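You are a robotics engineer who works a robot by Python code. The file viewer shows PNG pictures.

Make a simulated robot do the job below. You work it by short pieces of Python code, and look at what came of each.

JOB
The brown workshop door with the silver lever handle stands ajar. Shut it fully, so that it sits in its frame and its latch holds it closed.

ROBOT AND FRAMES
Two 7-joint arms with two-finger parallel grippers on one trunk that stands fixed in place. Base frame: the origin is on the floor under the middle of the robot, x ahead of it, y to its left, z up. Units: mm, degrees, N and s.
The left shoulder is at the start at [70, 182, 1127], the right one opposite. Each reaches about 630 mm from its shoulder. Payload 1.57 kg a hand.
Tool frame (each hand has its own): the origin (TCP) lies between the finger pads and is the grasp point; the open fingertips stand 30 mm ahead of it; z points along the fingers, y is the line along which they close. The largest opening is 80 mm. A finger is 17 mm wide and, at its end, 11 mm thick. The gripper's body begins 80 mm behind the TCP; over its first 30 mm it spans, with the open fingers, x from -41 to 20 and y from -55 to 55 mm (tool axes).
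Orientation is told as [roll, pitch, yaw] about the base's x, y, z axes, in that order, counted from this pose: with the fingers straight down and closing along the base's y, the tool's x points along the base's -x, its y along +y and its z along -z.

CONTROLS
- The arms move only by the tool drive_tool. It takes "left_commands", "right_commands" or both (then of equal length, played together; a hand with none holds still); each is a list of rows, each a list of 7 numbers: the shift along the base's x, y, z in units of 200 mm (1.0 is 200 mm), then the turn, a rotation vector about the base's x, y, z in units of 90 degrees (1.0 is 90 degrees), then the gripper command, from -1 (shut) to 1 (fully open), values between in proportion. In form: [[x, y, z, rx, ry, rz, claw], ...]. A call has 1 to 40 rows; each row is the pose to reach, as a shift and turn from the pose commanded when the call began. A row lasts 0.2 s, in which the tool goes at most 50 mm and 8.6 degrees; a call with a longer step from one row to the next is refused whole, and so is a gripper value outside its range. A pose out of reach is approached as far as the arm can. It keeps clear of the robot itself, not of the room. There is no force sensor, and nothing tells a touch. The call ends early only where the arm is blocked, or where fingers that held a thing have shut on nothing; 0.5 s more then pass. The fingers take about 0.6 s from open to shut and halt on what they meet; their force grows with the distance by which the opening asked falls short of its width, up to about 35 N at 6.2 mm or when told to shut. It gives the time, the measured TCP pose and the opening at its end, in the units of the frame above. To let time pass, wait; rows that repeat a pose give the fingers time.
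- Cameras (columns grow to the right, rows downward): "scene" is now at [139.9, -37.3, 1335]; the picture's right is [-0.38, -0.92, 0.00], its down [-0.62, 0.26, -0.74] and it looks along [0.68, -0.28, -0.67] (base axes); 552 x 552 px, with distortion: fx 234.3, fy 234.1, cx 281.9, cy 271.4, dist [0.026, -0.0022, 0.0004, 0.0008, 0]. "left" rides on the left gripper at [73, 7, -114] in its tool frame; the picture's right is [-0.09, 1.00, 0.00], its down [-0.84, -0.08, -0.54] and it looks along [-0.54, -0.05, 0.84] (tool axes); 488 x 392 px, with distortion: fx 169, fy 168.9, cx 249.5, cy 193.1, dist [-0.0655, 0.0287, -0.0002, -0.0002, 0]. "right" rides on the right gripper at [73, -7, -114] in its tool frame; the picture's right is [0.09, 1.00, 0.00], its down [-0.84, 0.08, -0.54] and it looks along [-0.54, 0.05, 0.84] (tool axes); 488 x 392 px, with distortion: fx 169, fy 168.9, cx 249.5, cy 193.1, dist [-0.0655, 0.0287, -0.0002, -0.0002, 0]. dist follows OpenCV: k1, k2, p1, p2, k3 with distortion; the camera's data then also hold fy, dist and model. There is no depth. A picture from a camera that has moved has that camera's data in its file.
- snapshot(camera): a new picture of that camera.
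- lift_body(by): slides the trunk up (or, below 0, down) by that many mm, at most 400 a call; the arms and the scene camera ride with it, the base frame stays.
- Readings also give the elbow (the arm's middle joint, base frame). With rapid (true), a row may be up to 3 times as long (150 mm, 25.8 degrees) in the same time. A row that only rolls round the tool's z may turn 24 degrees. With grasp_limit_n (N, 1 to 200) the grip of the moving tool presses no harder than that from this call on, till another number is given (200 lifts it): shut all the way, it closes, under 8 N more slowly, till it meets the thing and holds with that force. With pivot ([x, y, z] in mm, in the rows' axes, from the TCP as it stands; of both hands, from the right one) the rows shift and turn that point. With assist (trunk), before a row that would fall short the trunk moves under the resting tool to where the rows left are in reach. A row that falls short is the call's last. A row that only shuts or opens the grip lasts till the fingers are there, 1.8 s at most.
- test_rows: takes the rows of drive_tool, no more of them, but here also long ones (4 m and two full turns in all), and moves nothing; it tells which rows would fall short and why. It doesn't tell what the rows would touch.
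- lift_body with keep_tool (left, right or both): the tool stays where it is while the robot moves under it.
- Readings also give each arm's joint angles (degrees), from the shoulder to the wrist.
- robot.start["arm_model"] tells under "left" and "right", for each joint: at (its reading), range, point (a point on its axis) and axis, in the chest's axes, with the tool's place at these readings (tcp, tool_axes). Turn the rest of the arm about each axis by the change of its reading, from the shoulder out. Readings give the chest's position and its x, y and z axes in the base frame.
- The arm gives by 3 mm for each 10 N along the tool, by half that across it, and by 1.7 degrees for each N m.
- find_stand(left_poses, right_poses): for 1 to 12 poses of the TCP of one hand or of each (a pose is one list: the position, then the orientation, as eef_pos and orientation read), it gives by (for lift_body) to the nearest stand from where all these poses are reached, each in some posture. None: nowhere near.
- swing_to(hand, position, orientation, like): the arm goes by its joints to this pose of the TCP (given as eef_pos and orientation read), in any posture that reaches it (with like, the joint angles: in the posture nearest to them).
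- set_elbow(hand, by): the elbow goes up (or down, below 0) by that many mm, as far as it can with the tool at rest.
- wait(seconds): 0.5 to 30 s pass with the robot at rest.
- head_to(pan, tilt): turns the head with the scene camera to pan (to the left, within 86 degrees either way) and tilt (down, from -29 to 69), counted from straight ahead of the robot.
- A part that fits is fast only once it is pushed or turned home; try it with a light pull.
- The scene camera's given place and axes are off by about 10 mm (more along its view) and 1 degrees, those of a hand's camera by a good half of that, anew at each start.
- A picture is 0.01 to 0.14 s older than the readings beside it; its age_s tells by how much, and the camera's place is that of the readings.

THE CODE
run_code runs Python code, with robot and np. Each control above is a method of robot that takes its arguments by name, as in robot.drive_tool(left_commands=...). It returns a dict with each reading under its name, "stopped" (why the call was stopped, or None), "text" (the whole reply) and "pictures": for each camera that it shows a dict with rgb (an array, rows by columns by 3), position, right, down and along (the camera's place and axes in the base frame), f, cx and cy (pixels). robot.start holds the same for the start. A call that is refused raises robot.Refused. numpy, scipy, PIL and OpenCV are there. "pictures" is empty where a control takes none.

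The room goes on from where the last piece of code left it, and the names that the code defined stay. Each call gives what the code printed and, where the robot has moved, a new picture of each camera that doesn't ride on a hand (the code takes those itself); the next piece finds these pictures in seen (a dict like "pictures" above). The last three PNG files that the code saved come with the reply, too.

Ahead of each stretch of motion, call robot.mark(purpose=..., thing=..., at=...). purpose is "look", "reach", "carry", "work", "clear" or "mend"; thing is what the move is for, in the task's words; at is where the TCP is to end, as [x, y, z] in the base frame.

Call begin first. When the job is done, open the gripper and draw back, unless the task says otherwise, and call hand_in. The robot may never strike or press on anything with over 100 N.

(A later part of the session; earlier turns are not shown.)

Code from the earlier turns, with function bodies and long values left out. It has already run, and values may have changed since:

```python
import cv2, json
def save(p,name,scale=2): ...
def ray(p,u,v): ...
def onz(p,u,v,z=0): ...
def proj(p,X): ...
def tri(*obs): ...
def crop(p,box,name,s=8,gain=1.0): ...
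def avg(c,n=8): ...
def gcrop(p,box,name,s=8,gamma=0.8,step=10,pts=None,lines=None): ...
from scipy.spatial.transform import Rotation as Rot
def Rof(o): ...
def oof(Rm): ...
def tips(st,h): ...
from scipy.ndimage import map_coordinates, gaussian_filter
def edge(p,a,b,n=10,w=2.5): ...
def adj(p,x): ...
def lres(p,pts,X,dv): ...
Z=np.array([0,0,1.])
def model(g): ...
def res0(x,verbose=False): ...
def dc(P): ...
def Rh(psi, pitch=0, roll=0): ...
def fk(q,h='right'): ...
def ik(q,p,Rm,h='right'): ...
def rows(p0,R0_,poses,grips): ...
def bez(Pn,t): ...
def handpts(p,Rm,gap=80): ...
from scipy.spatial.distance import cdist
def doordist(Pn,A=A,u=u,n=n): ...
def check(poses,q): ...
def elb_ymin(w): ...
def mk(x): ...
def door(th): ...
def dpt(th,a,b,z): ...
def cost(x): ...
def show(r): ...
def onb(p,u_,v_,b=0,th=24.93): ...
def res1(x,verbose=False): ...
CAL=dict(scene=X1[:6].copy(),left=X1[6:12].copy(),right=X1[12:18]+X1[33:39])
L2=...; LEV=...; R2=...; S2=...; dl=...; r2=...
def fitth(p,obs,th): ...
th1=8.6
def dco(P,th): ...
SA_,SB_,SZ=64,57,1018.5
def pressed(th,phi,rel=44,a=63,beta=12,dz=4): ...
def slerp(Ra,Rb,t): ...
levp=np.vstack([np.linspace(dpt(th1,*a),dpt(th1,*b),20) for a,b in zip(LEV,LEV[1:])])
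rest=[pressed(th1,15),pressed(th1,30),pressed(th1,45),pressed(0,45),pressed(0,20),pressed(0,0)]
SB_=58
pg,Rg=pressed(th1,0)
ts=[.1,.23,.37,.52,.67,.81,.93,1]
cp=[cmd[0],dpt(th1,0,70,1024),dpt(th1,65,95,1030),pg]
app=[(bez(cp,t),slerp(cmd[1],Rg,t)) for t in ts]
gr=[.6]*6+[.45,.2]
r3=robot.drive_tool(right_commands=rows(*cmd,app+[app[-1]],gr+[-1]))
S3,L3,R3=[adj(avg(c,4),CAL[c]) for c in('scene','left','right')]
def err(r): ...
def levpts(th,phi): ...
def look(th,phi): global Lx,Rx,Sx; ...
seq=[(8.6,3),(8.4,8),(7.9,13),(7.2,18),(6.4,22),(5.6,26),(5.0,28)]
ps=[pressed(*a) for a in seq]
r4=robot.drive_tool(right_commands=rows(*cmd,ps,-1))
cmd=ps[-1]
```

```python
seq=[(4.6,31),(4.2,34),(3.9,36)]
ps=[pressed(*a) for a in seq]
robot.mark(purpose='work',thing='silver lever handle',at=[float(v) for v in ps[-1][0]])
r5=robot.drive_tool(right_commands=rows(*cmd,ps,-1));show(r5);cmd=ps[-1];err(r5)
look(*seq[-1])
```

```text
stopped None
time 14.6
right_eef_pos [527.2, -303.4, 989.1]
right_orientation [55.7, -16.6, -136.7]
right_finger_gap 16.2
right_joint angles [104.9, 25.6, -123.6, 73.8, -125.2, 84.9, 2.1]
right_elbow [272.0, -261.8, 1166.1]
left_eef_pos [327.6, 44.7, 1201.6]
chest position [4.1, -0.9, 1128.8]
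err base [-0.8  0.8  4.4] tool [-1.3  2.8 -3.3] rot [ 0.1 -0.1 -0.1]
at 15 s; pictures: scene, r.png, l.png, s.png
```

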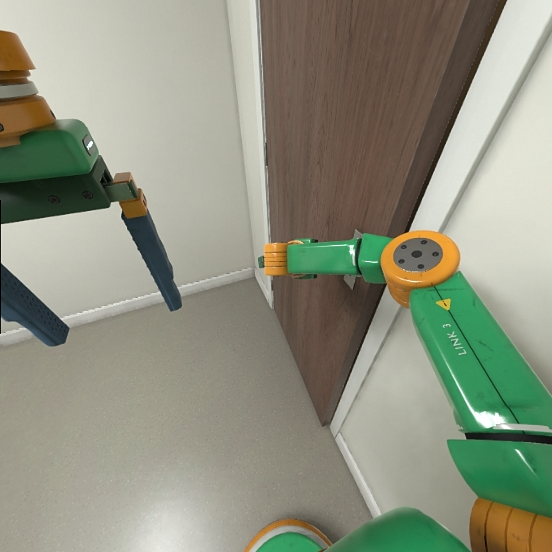

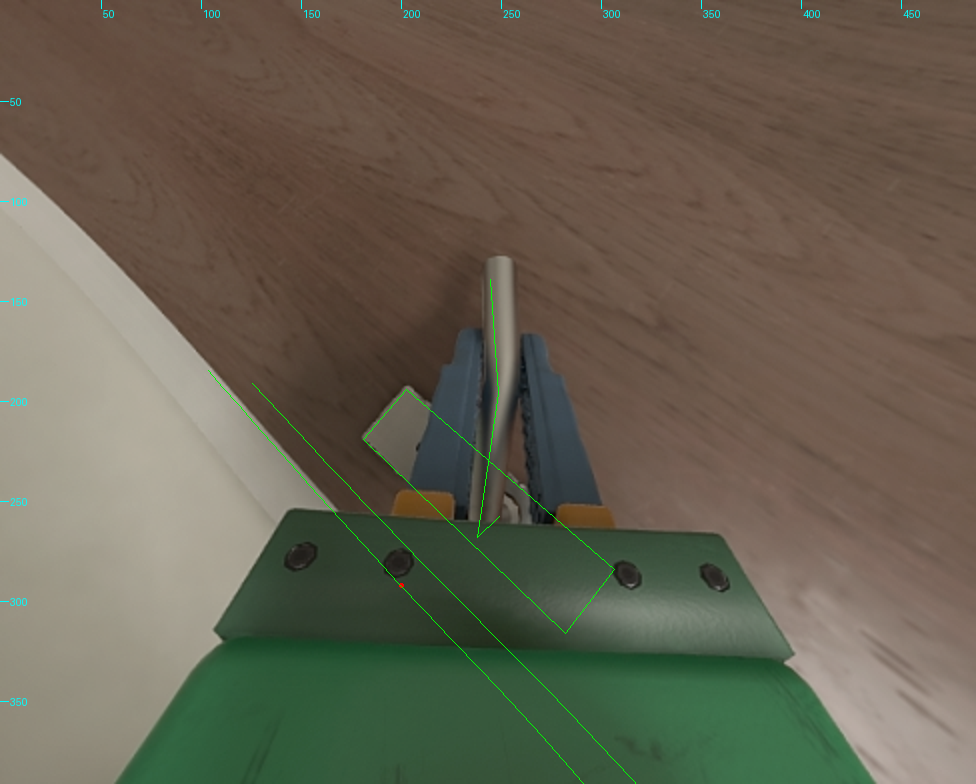

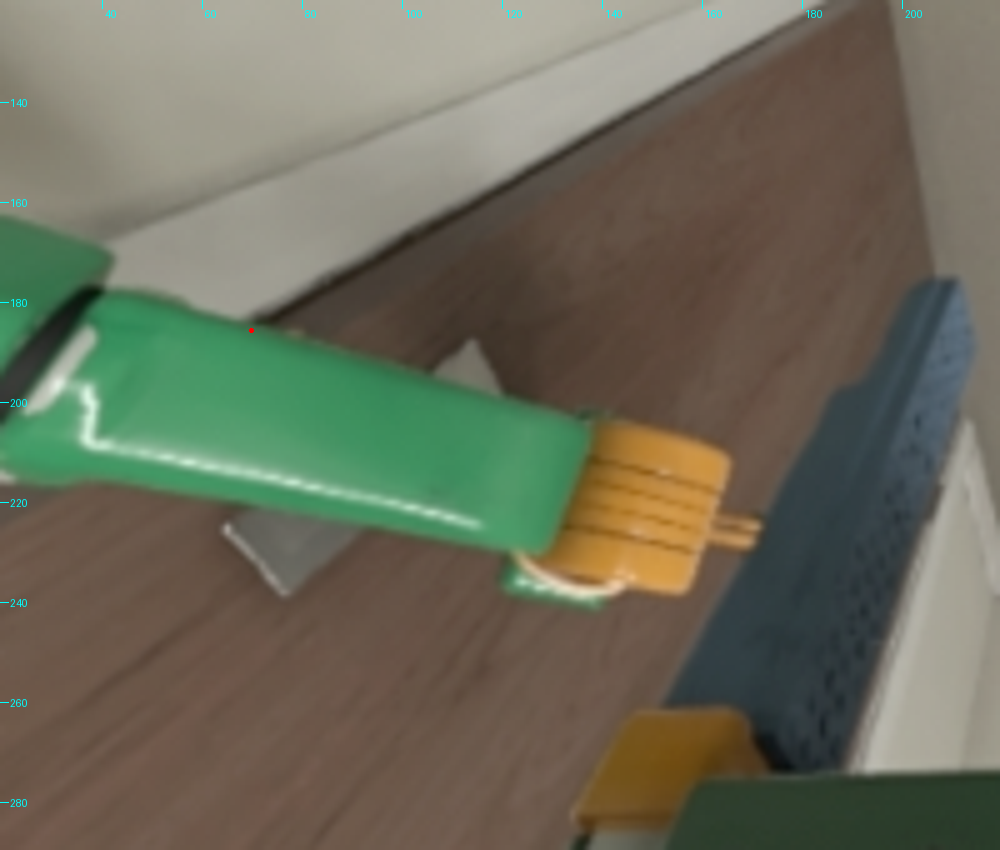

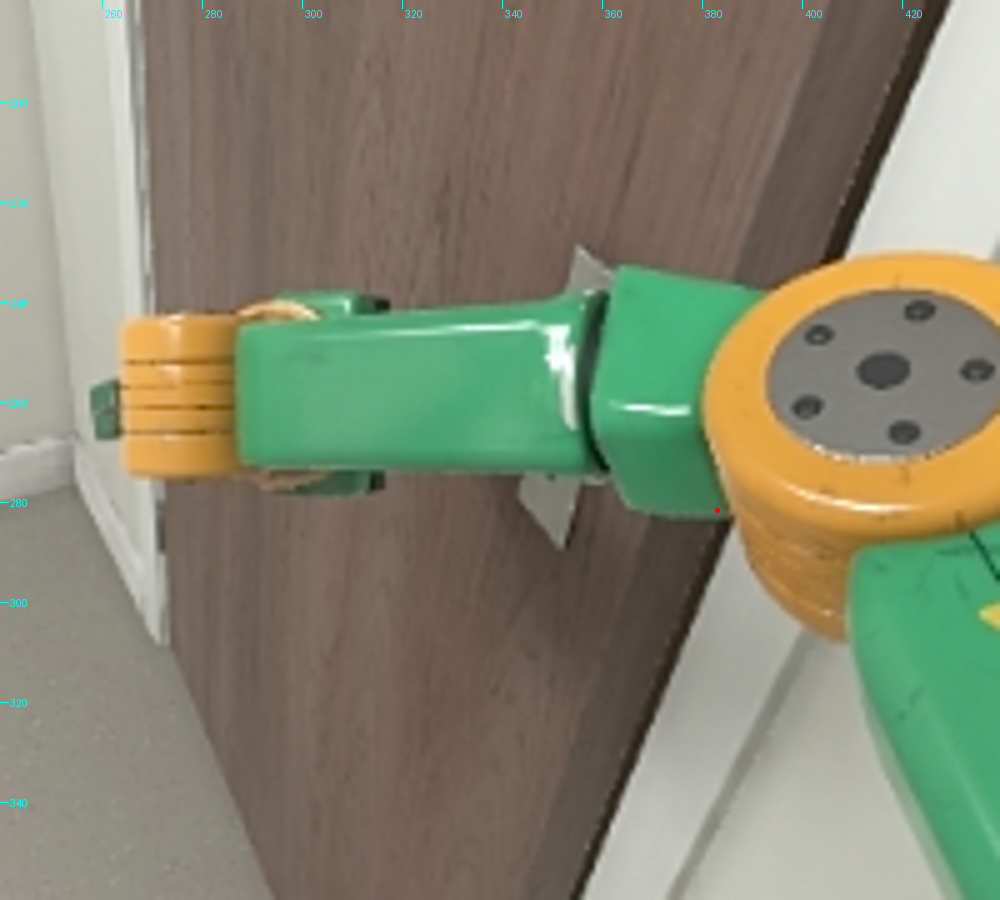

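```python
Lx=adj(avg('left',12),CAL['left'])
ln=[proj(Lx,[dpt(3.95,a,b,z) for b,z in[(-12,990),(-26,990),(-26,1010),(-12,1010),(-12,990)]]) for a in(0,-10)]+dl(Lx,3.95)[:2]
gcrop(Lx,(55,170,100,205),'a.png',22,step=5,gamma=.6)
gcrop(Lx,(55,170,100,205),'b.png',22,step=5,gamma=.6,lines=ln)
```

```text
at 15 s; pictures: a.png, b.png
```

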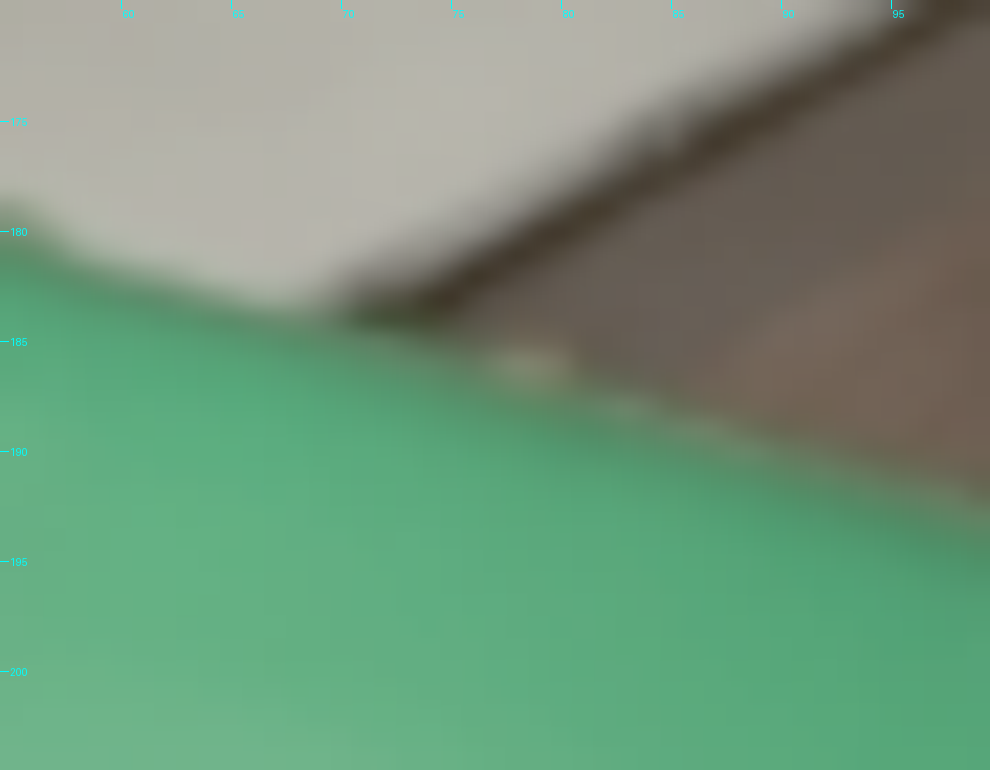

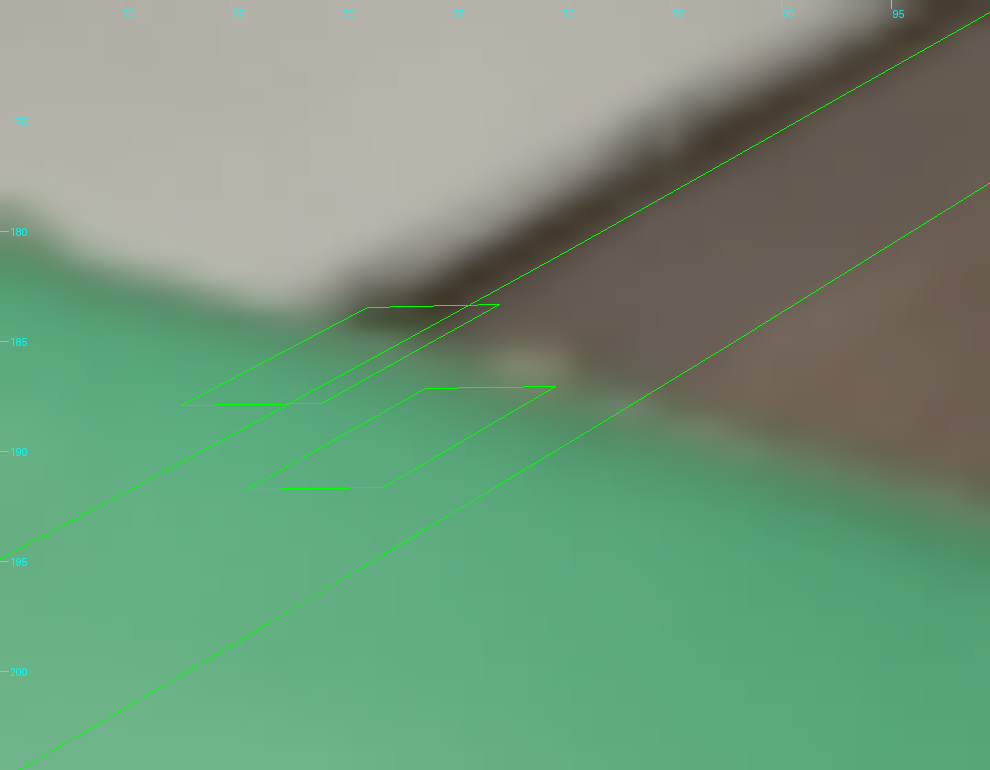

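```python
seq=[(3.7,39),(3.3,41),(2.8,41),(2.2,41)]
ps=[pressed(*a) for a in seq]
robot.mark(purpose='work',thing='brown workshop door',at=[float(v) for v in pressed(0.3,41)[0]])
r6=robot.drive_tool(right_commands=rows(*cmd,ps,-1));show(r6);cmd=ps[-1];err(r6)
e=np.array(r6['right_eef_pos'])-cmd[0]
if r6['stopped'] is None and e[1]<3.5 and e[2]<7.5:
    seq=[(1.7,41),(1.2,41),(.7,41),(.3,41)]
    ps=[pressed(*a) for a in seq]
    r6=robot.drive_tool(right_commands=rows(*cmd,ps,-1));show(r6);cmd=ps[-1];err(r6)
look(*seq[-1])
```

```text
stopped None
time 15.9
right_eef_pos [522.6, -321.1, 983.7]
right_orientation [51.3, -20.4, -133.3]
right_finger_gap 16.2
right_joint angles [105.7, 29.4, -123.8, 74.1, -123.1, 82.6, -5.7]
right_elbow [262.2, -273.3, 1170.5]
left_eef_pos [327.5, 44.7, 1201.6]
chest position [3.9, -1.0, 1128.8]
err base [0.5 2.6 3.5] tool [ 0.9  2.3 -3.6] rot [0.1 0.6 0.2]
stopped None
time 17.1
right_eef_pos [520.7, -343.7, 984.6]
right_orientation [51.4, -20.4, -131.8]
right_finger_gap 16.2
right_joint angles [107.0, 34.7, -125.0, 77.2, -125.2, 79.5, -7.6]
right_elbow [252.8, -290.1, 1171.6]
left_eef_pos [327.4, 45.3, 1202.3]
chest position [3.9, -0.4, 1128.8]
err base [1.  2.  4.4] tool [ 0.6  3.5 -3.5] rot [-0.   0.5 -0.1]
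at 17 s; pictures: scene, r.png, l.png, s.png
```

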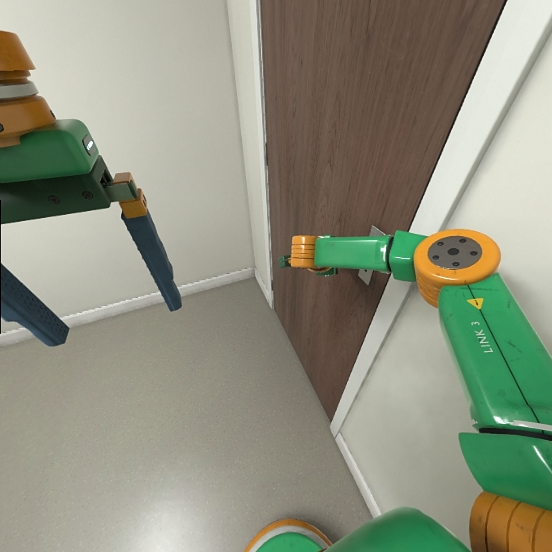

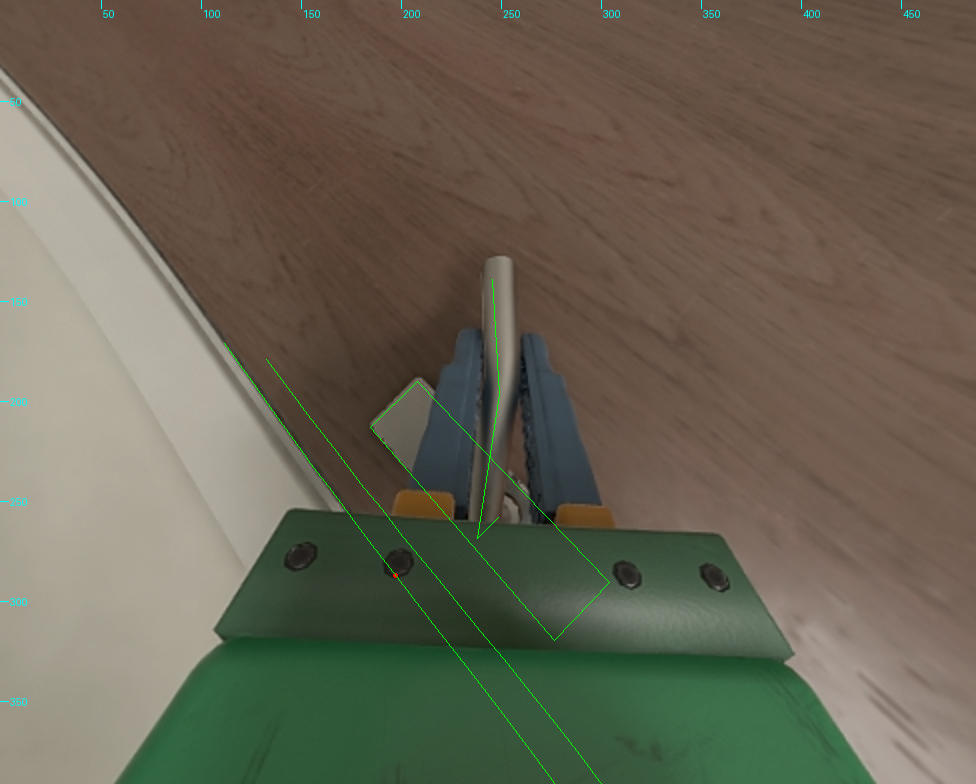

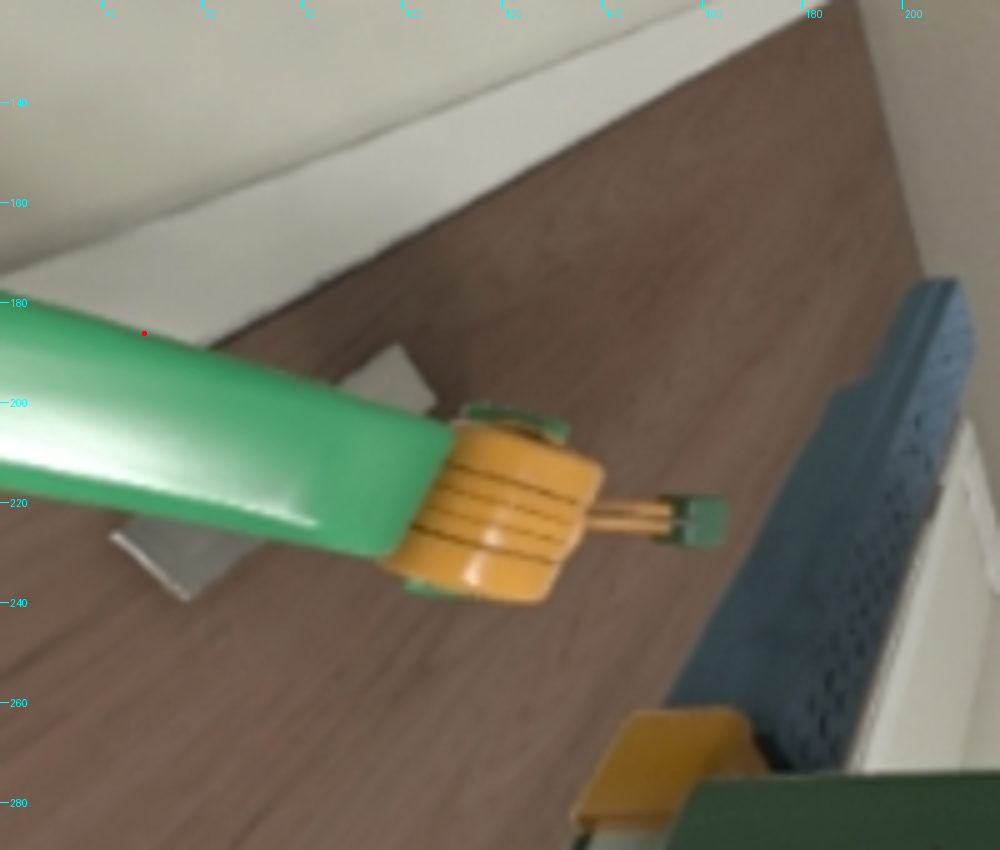

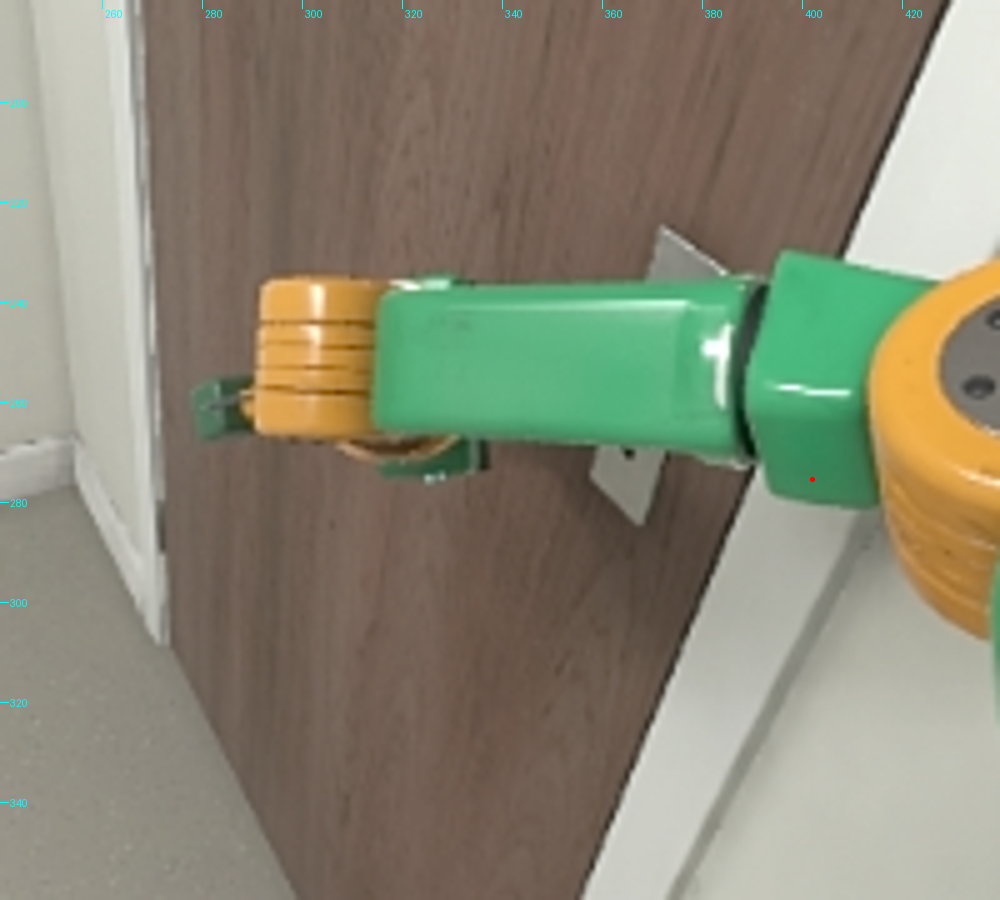

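```python
def rect(p,th,ar=(20,330),zr=(1060,1330),b=0):
    a,z=np.meshgrid(np.arange(*ar,1.),np.arange(zr[1],zr[0],-1.));A_,u_,n_=door(th)
    Pn=A_+a[...,None]*u_+b*n_+z[...,None]*Z
    uv=proj(p,Pn.reshape(-1,3)).reshape(a.shape+(2,)).astype(np.float32)
    return cv2.remap(p['rgb'].astype(np.float32).mean(2),uv[...,0],uv[...,1],cv2.INTER_CUBIC)
def hp(a):
    a=gaussian_filter(a,(4,1))-gaussian_filter(a,8);a=a[10:-10,10:-10];return (a-a.mean())/a.std()
REF=hp(rect(S3,8.6,zr=(1110,1330)))
def angle(p,lo=-2,hi=2):
    ths=np.arange(lo,hi,.04);c=[(hp(rect(p,t,zr=(1110,1330)))*REF).mean() for t in ths];i=int(np.argmax(c));return round(float(ths[i]),2),round(float(c[i]),2)
print('angle',angle(Sx))
th=.3
robot.mark(purpose='work',thing='brown workshop door',at=[float(v) for v in pressed(-0.3,41)[0]])
seq=[(0.0,41),(-.3,41)]
ps=[pressed(*a) for a in seq]
r7=robot.drive_tool(right_commands=rows(*cmd,ps,-1));show(r7);cmd=ps[-1];err(r7)
look(*seq[-1]);print('angle',angle(Sx))
```

```text
angle (0.32, 0.81)
stopped None
time 17.7
right_eef_pos [520.4, -345.1, 983.0]
right_orientation [51.4, -20.4, -130.9]
right_finger_gap 16.7
right_joint angles [107.4, 36.3, -125.3, 78.6, -126.0, 78.6, -7.8]
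right_elbow [252.8, -296.9, 1169.4]
left_eef_pos [326.8, 48.4, 1202.1]
chest position [3.6, 3.2, 1127.1]
err base [1.3 7.6 2.8] tool [ 5.2  1.4 -6.2] rot [-0.   0.5  0.2]
angle (0.16, 0.8)
at 18 s; pictures: scene, r.png, l.png, s.png
```

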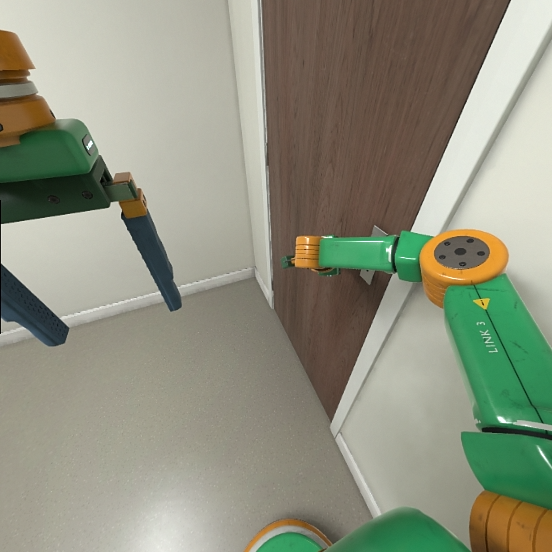

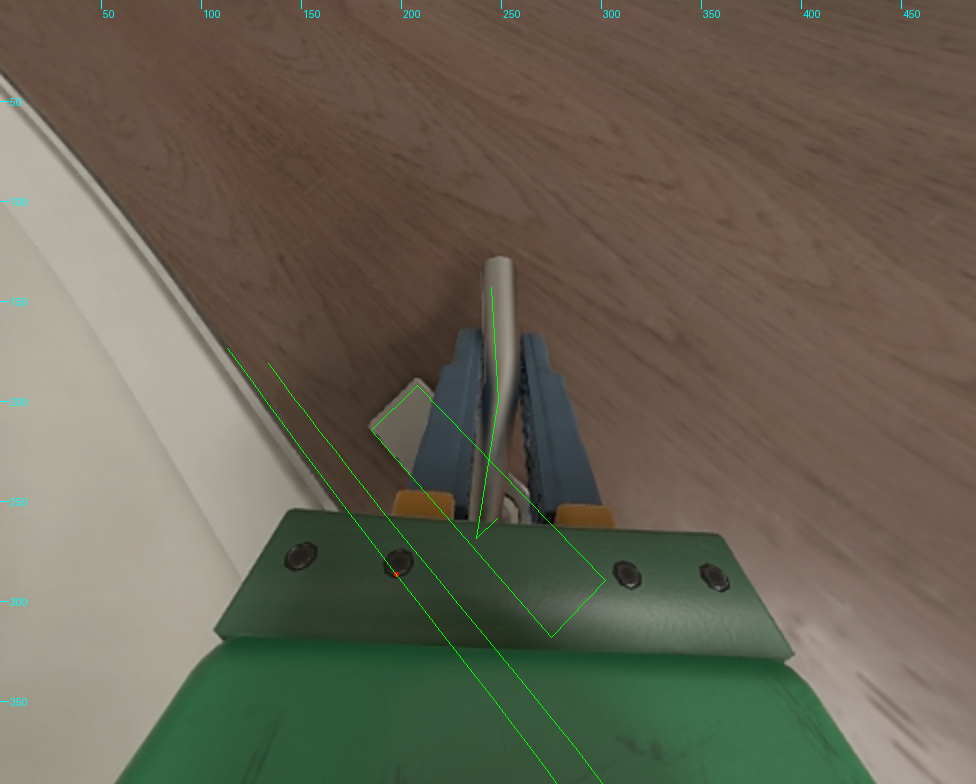

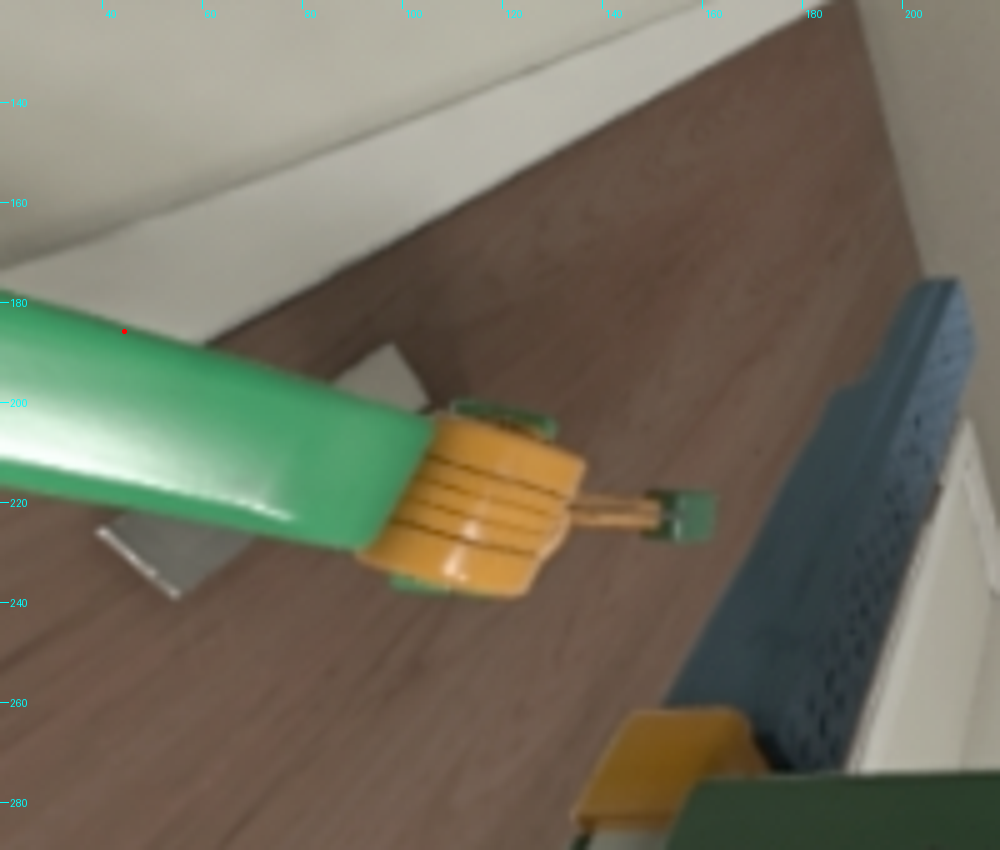

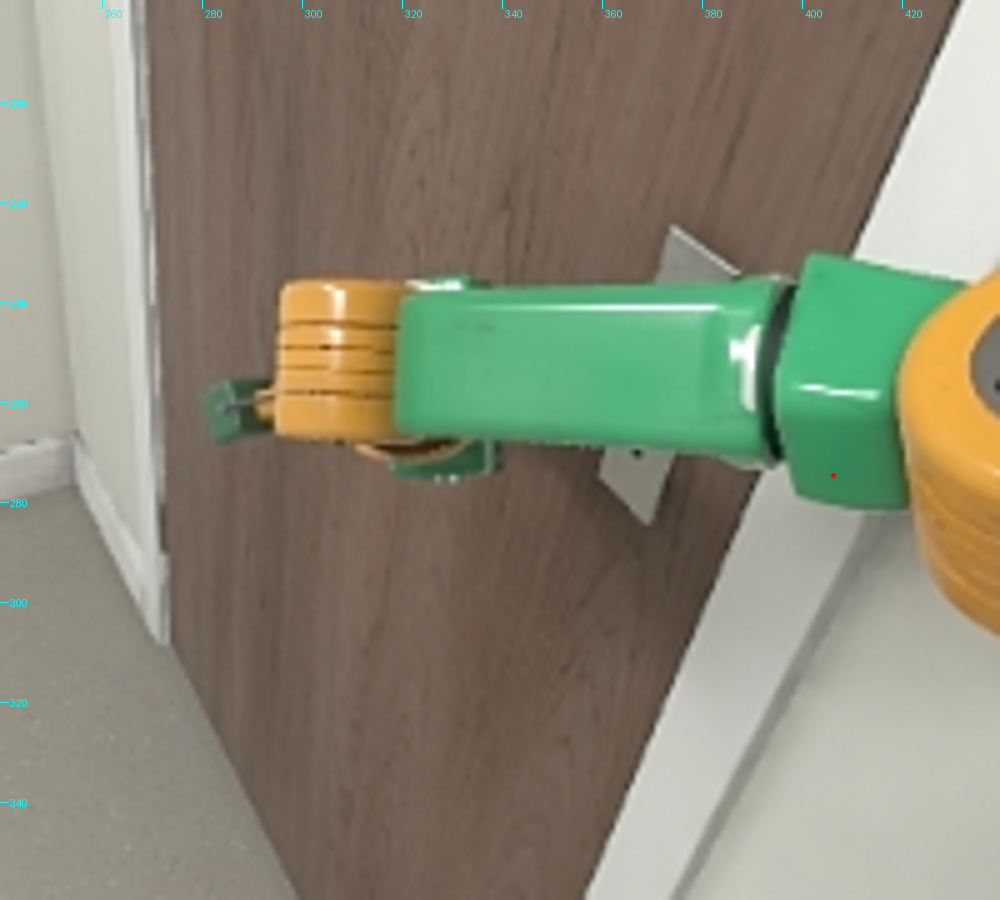

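```python
seq=[(-.2,37),(-.15,31),(-.15,24),(-.15,17),(-.15,10),(-.15,4),(-.15,0)]
ps=[pressed(*a) for a in seq]
rw=rows(*cmd,ps,-1)
print([int(elb_ymin(p-210*Rm[:,2])) for p,Rm in ps])
t=robot.test_rows(right_commands=rw)['text'];print(t)
if t.startswith('every row'):
    robot.mark(purpose='work',thing='silver lever handle',at=[float(v) for v in ps[-1][0]])
    r8=robot.drive_tool(right_commands=rw);show(r8);cmd=ps[-1];err(r8)
    look(.16,0);print('angle',angle(Sx))
```

```text
[-313, -318, -324, -328, -331, -332, -333]
every row is in reach
stopped None
time 19.5
right_eef_pos [533.3, -345.2, 1023.2]
right_orientation [80.6, 7.6, -134.1]
right_finger_gap 16.7
right_joint angles [104.6, 42.8, -130.1, 95.7, -163.3, 84.8, 38.1]
right_elbow [239.4, -318.4, 1156.7]
left_eef_pos [327.9, 45.8, 1202.4]
chest position [4.0, 1.4, 1127.7]
err base [1.2 5.7 0.7] tool [ 5.  -0.5 -3.1] rot [-0.   1.4  0.5]
angle (0.12, 0.8)
at 20 s; pictures: scene, r.png, l.png, s.png
```

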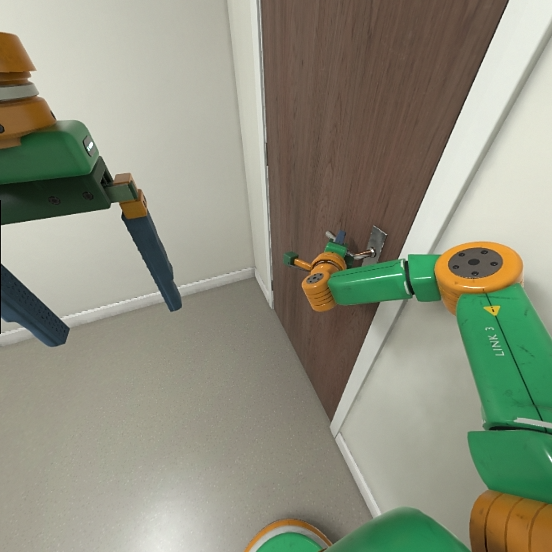

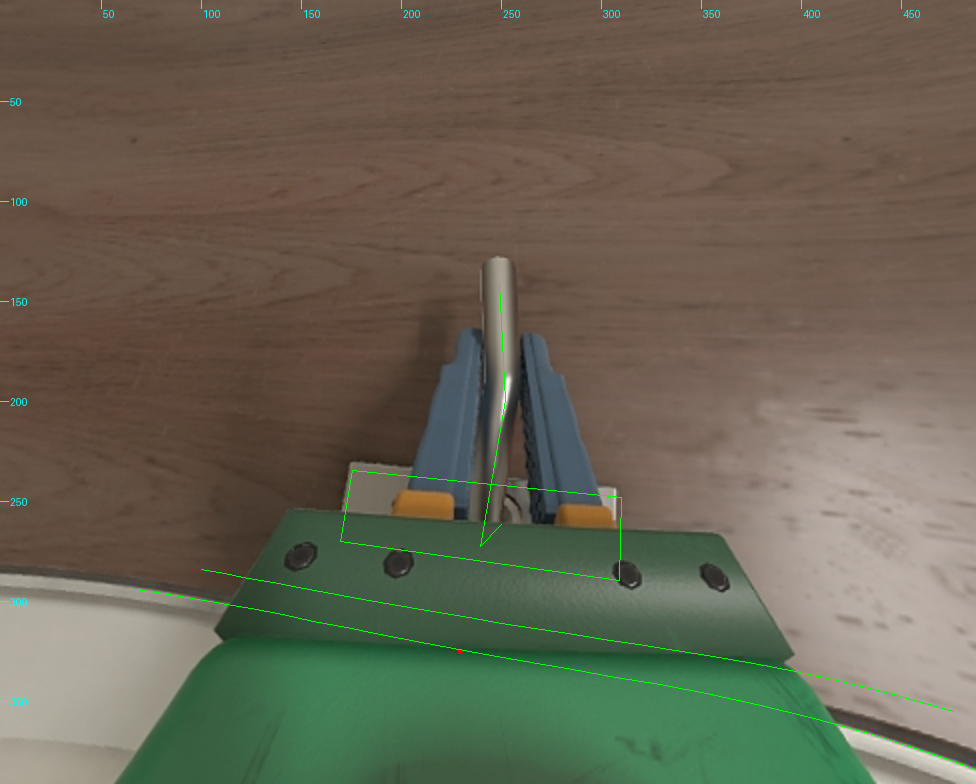

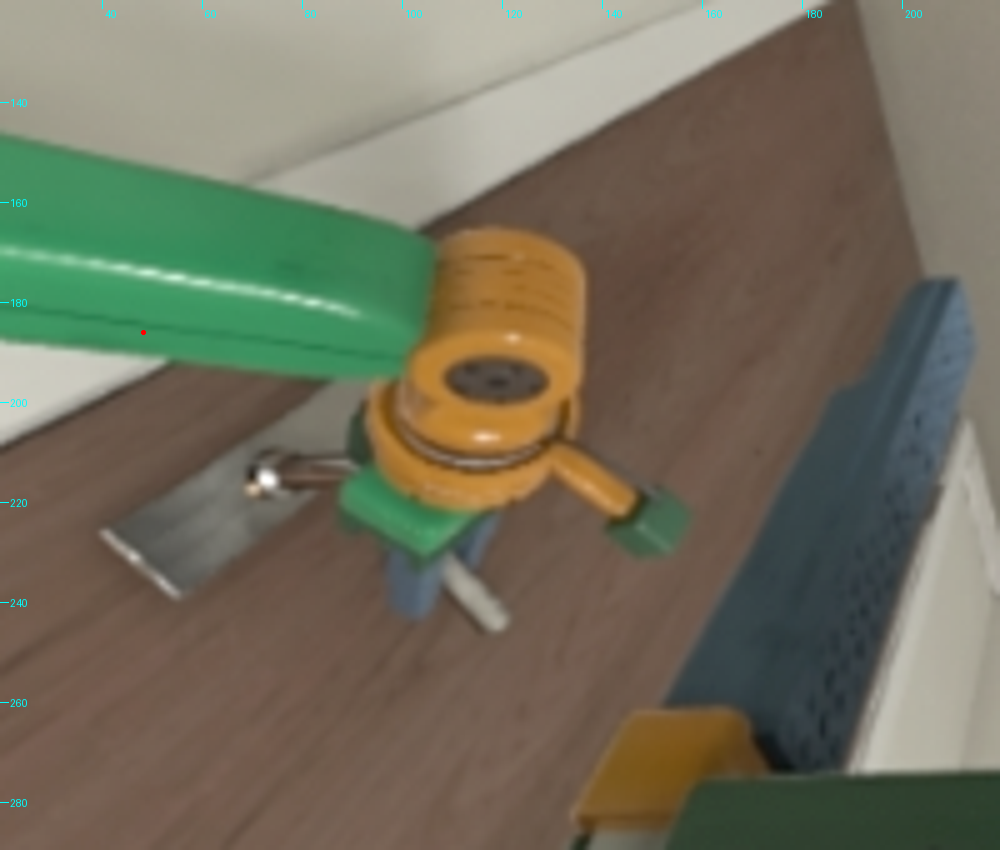

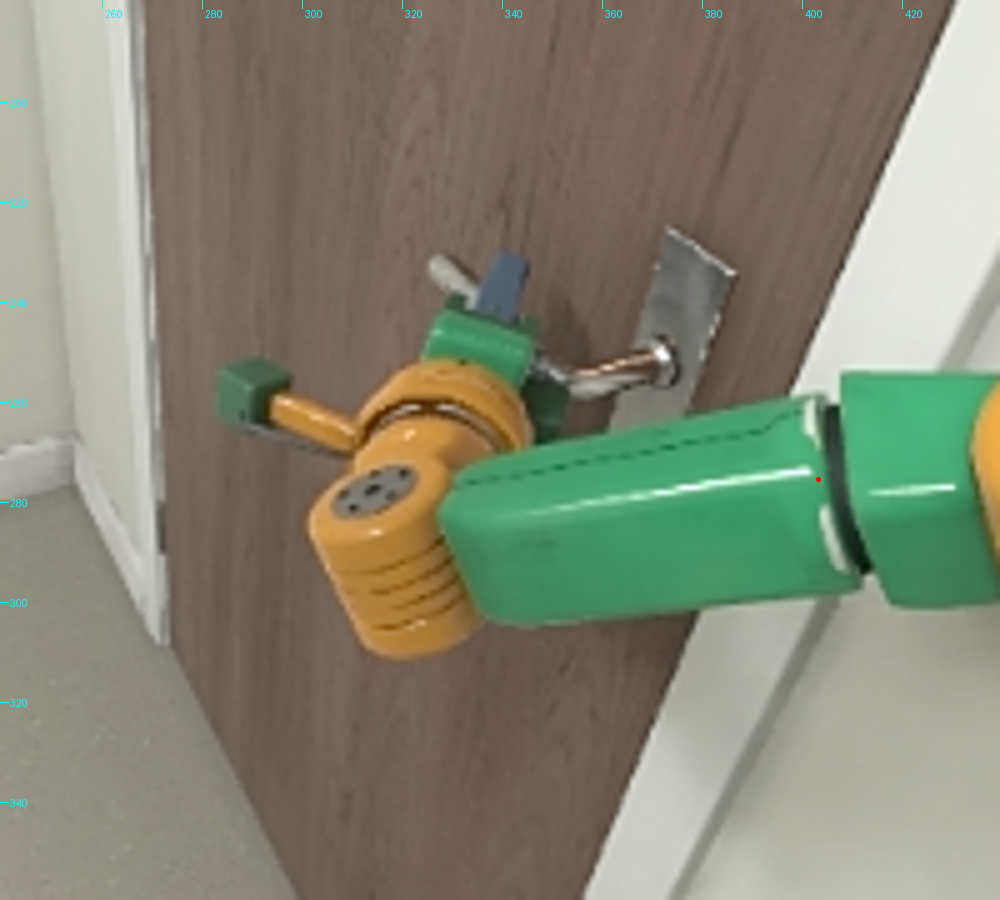

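```python
seq=[(.2,0),(.55,0),(.85,0)]
ps=[pressed(*a) for a in seq]
robot.mark(purpose='work',thing='brown workshop door',at=[float(v) for v in ps[-1][0]])
r9=robot.drive_tool(right_commands=rows(*cmd,ps,-1));show(r9);cmd=ps[-1];err(r9)
look(.3,0);print('angle',angle(Sx))
```

```text
stopped None
time 20.7
right_eef_pos [533.1, -342.9, 1023.6]
right_orientation [80.5, 8.3, -135.7]
right_finger_gap 16.7
right_joint angles [103.5, 39.9, -128.6, 93.7, -161.5, 87.1, 38.4]
right_elbow [245.5, -309.9, 1158.4]
left_eef_pos [327.1, 42.4, 1203.0]
chest position [2.5, -5.4, 1128.1]
err base [-0.  -3.4  1.1] tool [-2.2  1.8  2.1] rot [ 0.6  1.  -0.1]
angle (0.28, 0.81)
at 21 s; pictures: scene, r.png, l.png, s.png
```

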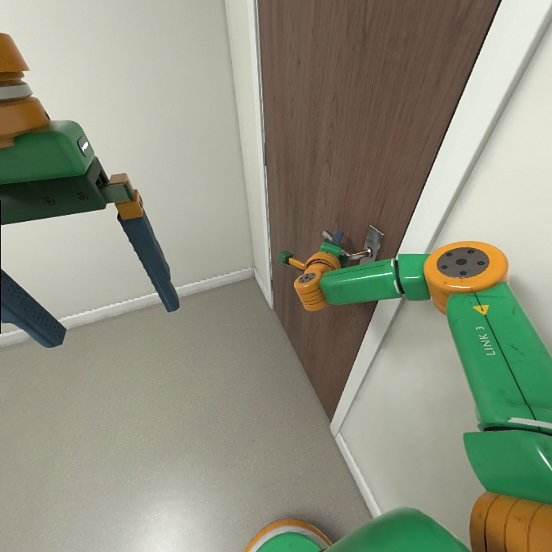

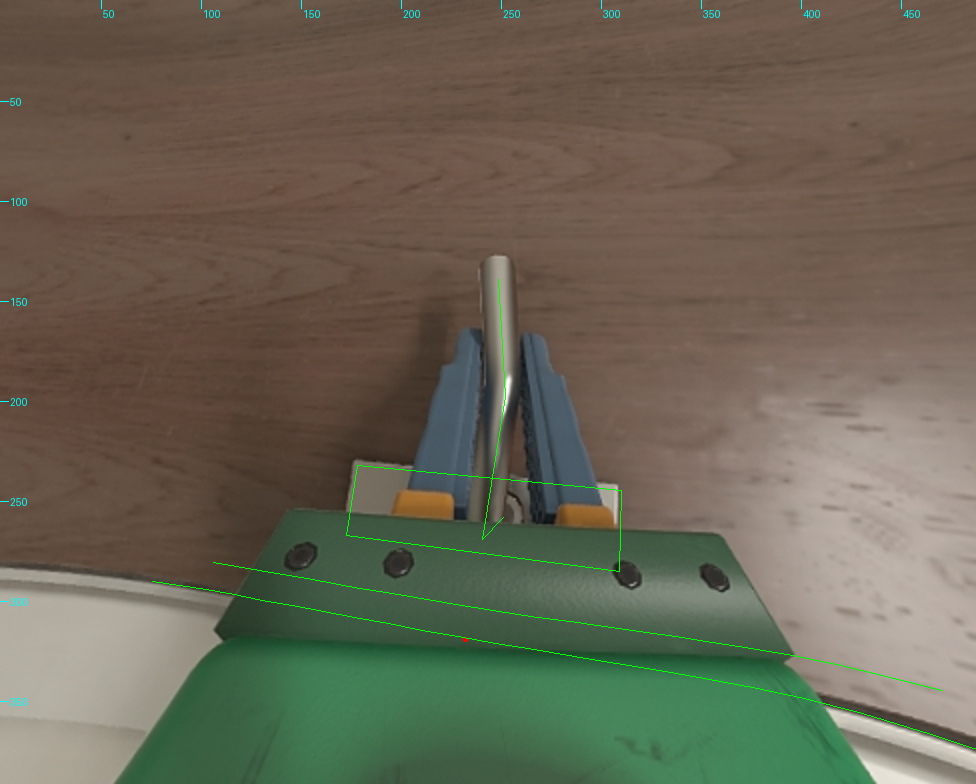

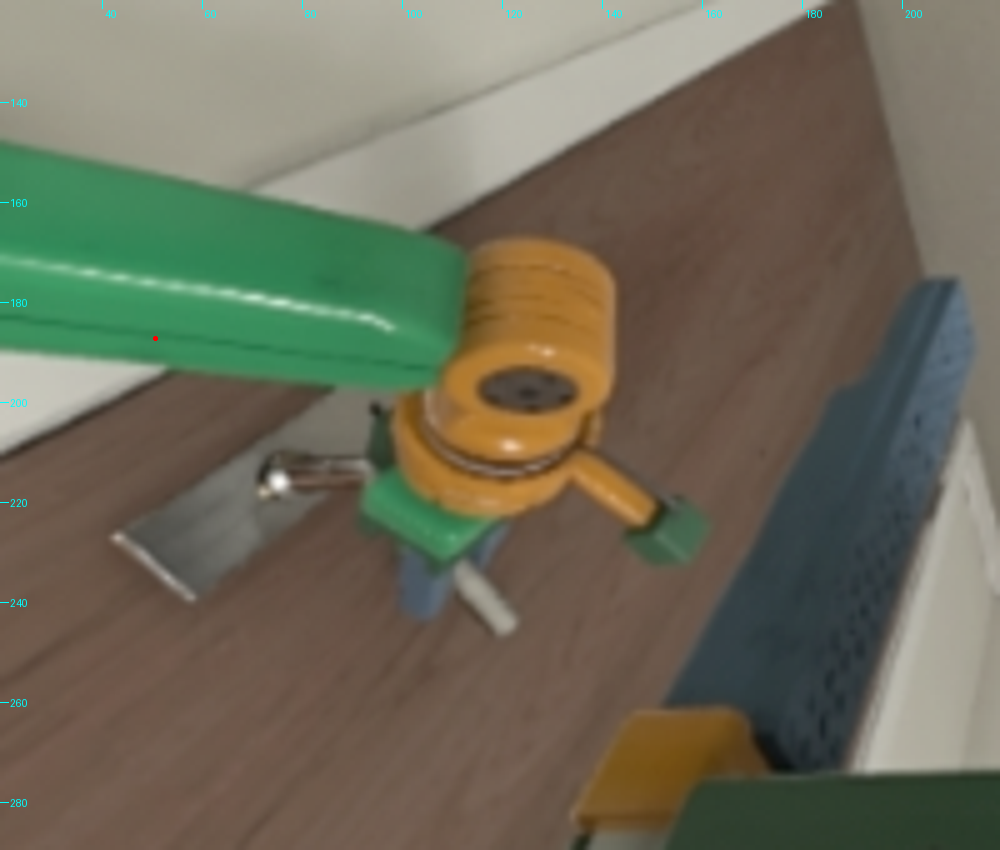

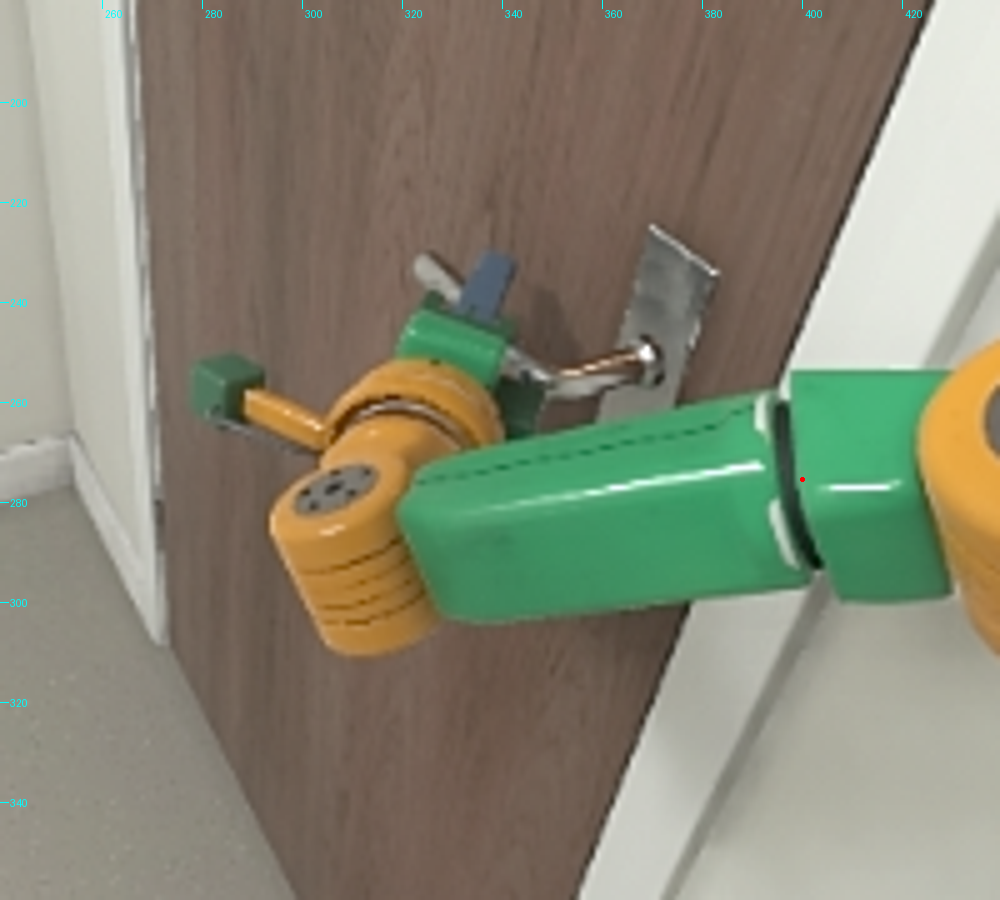

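```python
pe,Rf=pressed(.15,0)
back=np.array([-55,105,10.])
ps=[(pe,Rf),(pe,Rf)]+[(pe+back*f,Rf) for f in(.12,.35,.62,.86,1)]
gr=[-1,.5]+[.8,1,1,1,1]
rw=rows(*cmd,ps,gr)
t=robot.test_rows(right_commands=rw)['text'];print(t)
if t.startswith('every row'):
    robot.mark(purpose='clear',thing='silver lever handle',at=[float(v) for v in ps[-1][0]])
    r10=robot.drive_tool(right_commands=rw);show(r10);cmd=ps[-1];err(r10)
    look(.2,0);print('angle',angle(Sx))
```

```text
every row is in reach
stopped None
time 22.9
right_eef_pos [477.2, -241.3, 1033.6]
right_orientation [81.4, 8.6, -134.7]
right_finger_gap 79.7
right_joint angles [107.7, 24.7, -128.9, 111.1, -147.7, 111.0, 50.7]
right_elbow [267.9, -258.1, 1177.2]
left_eef_pos [326.6, 45.0, 1202.4]
chest position [3.4, 0.2, 1127.4]
err base [-0.2  1.2  1.1] tool [ 0.9  0.8 -1.1] rot [0.1 0.1 0.1]
angle (0.28, 0.81)
at 23 s; pictures: scene, r.png, l.png, s.png
```

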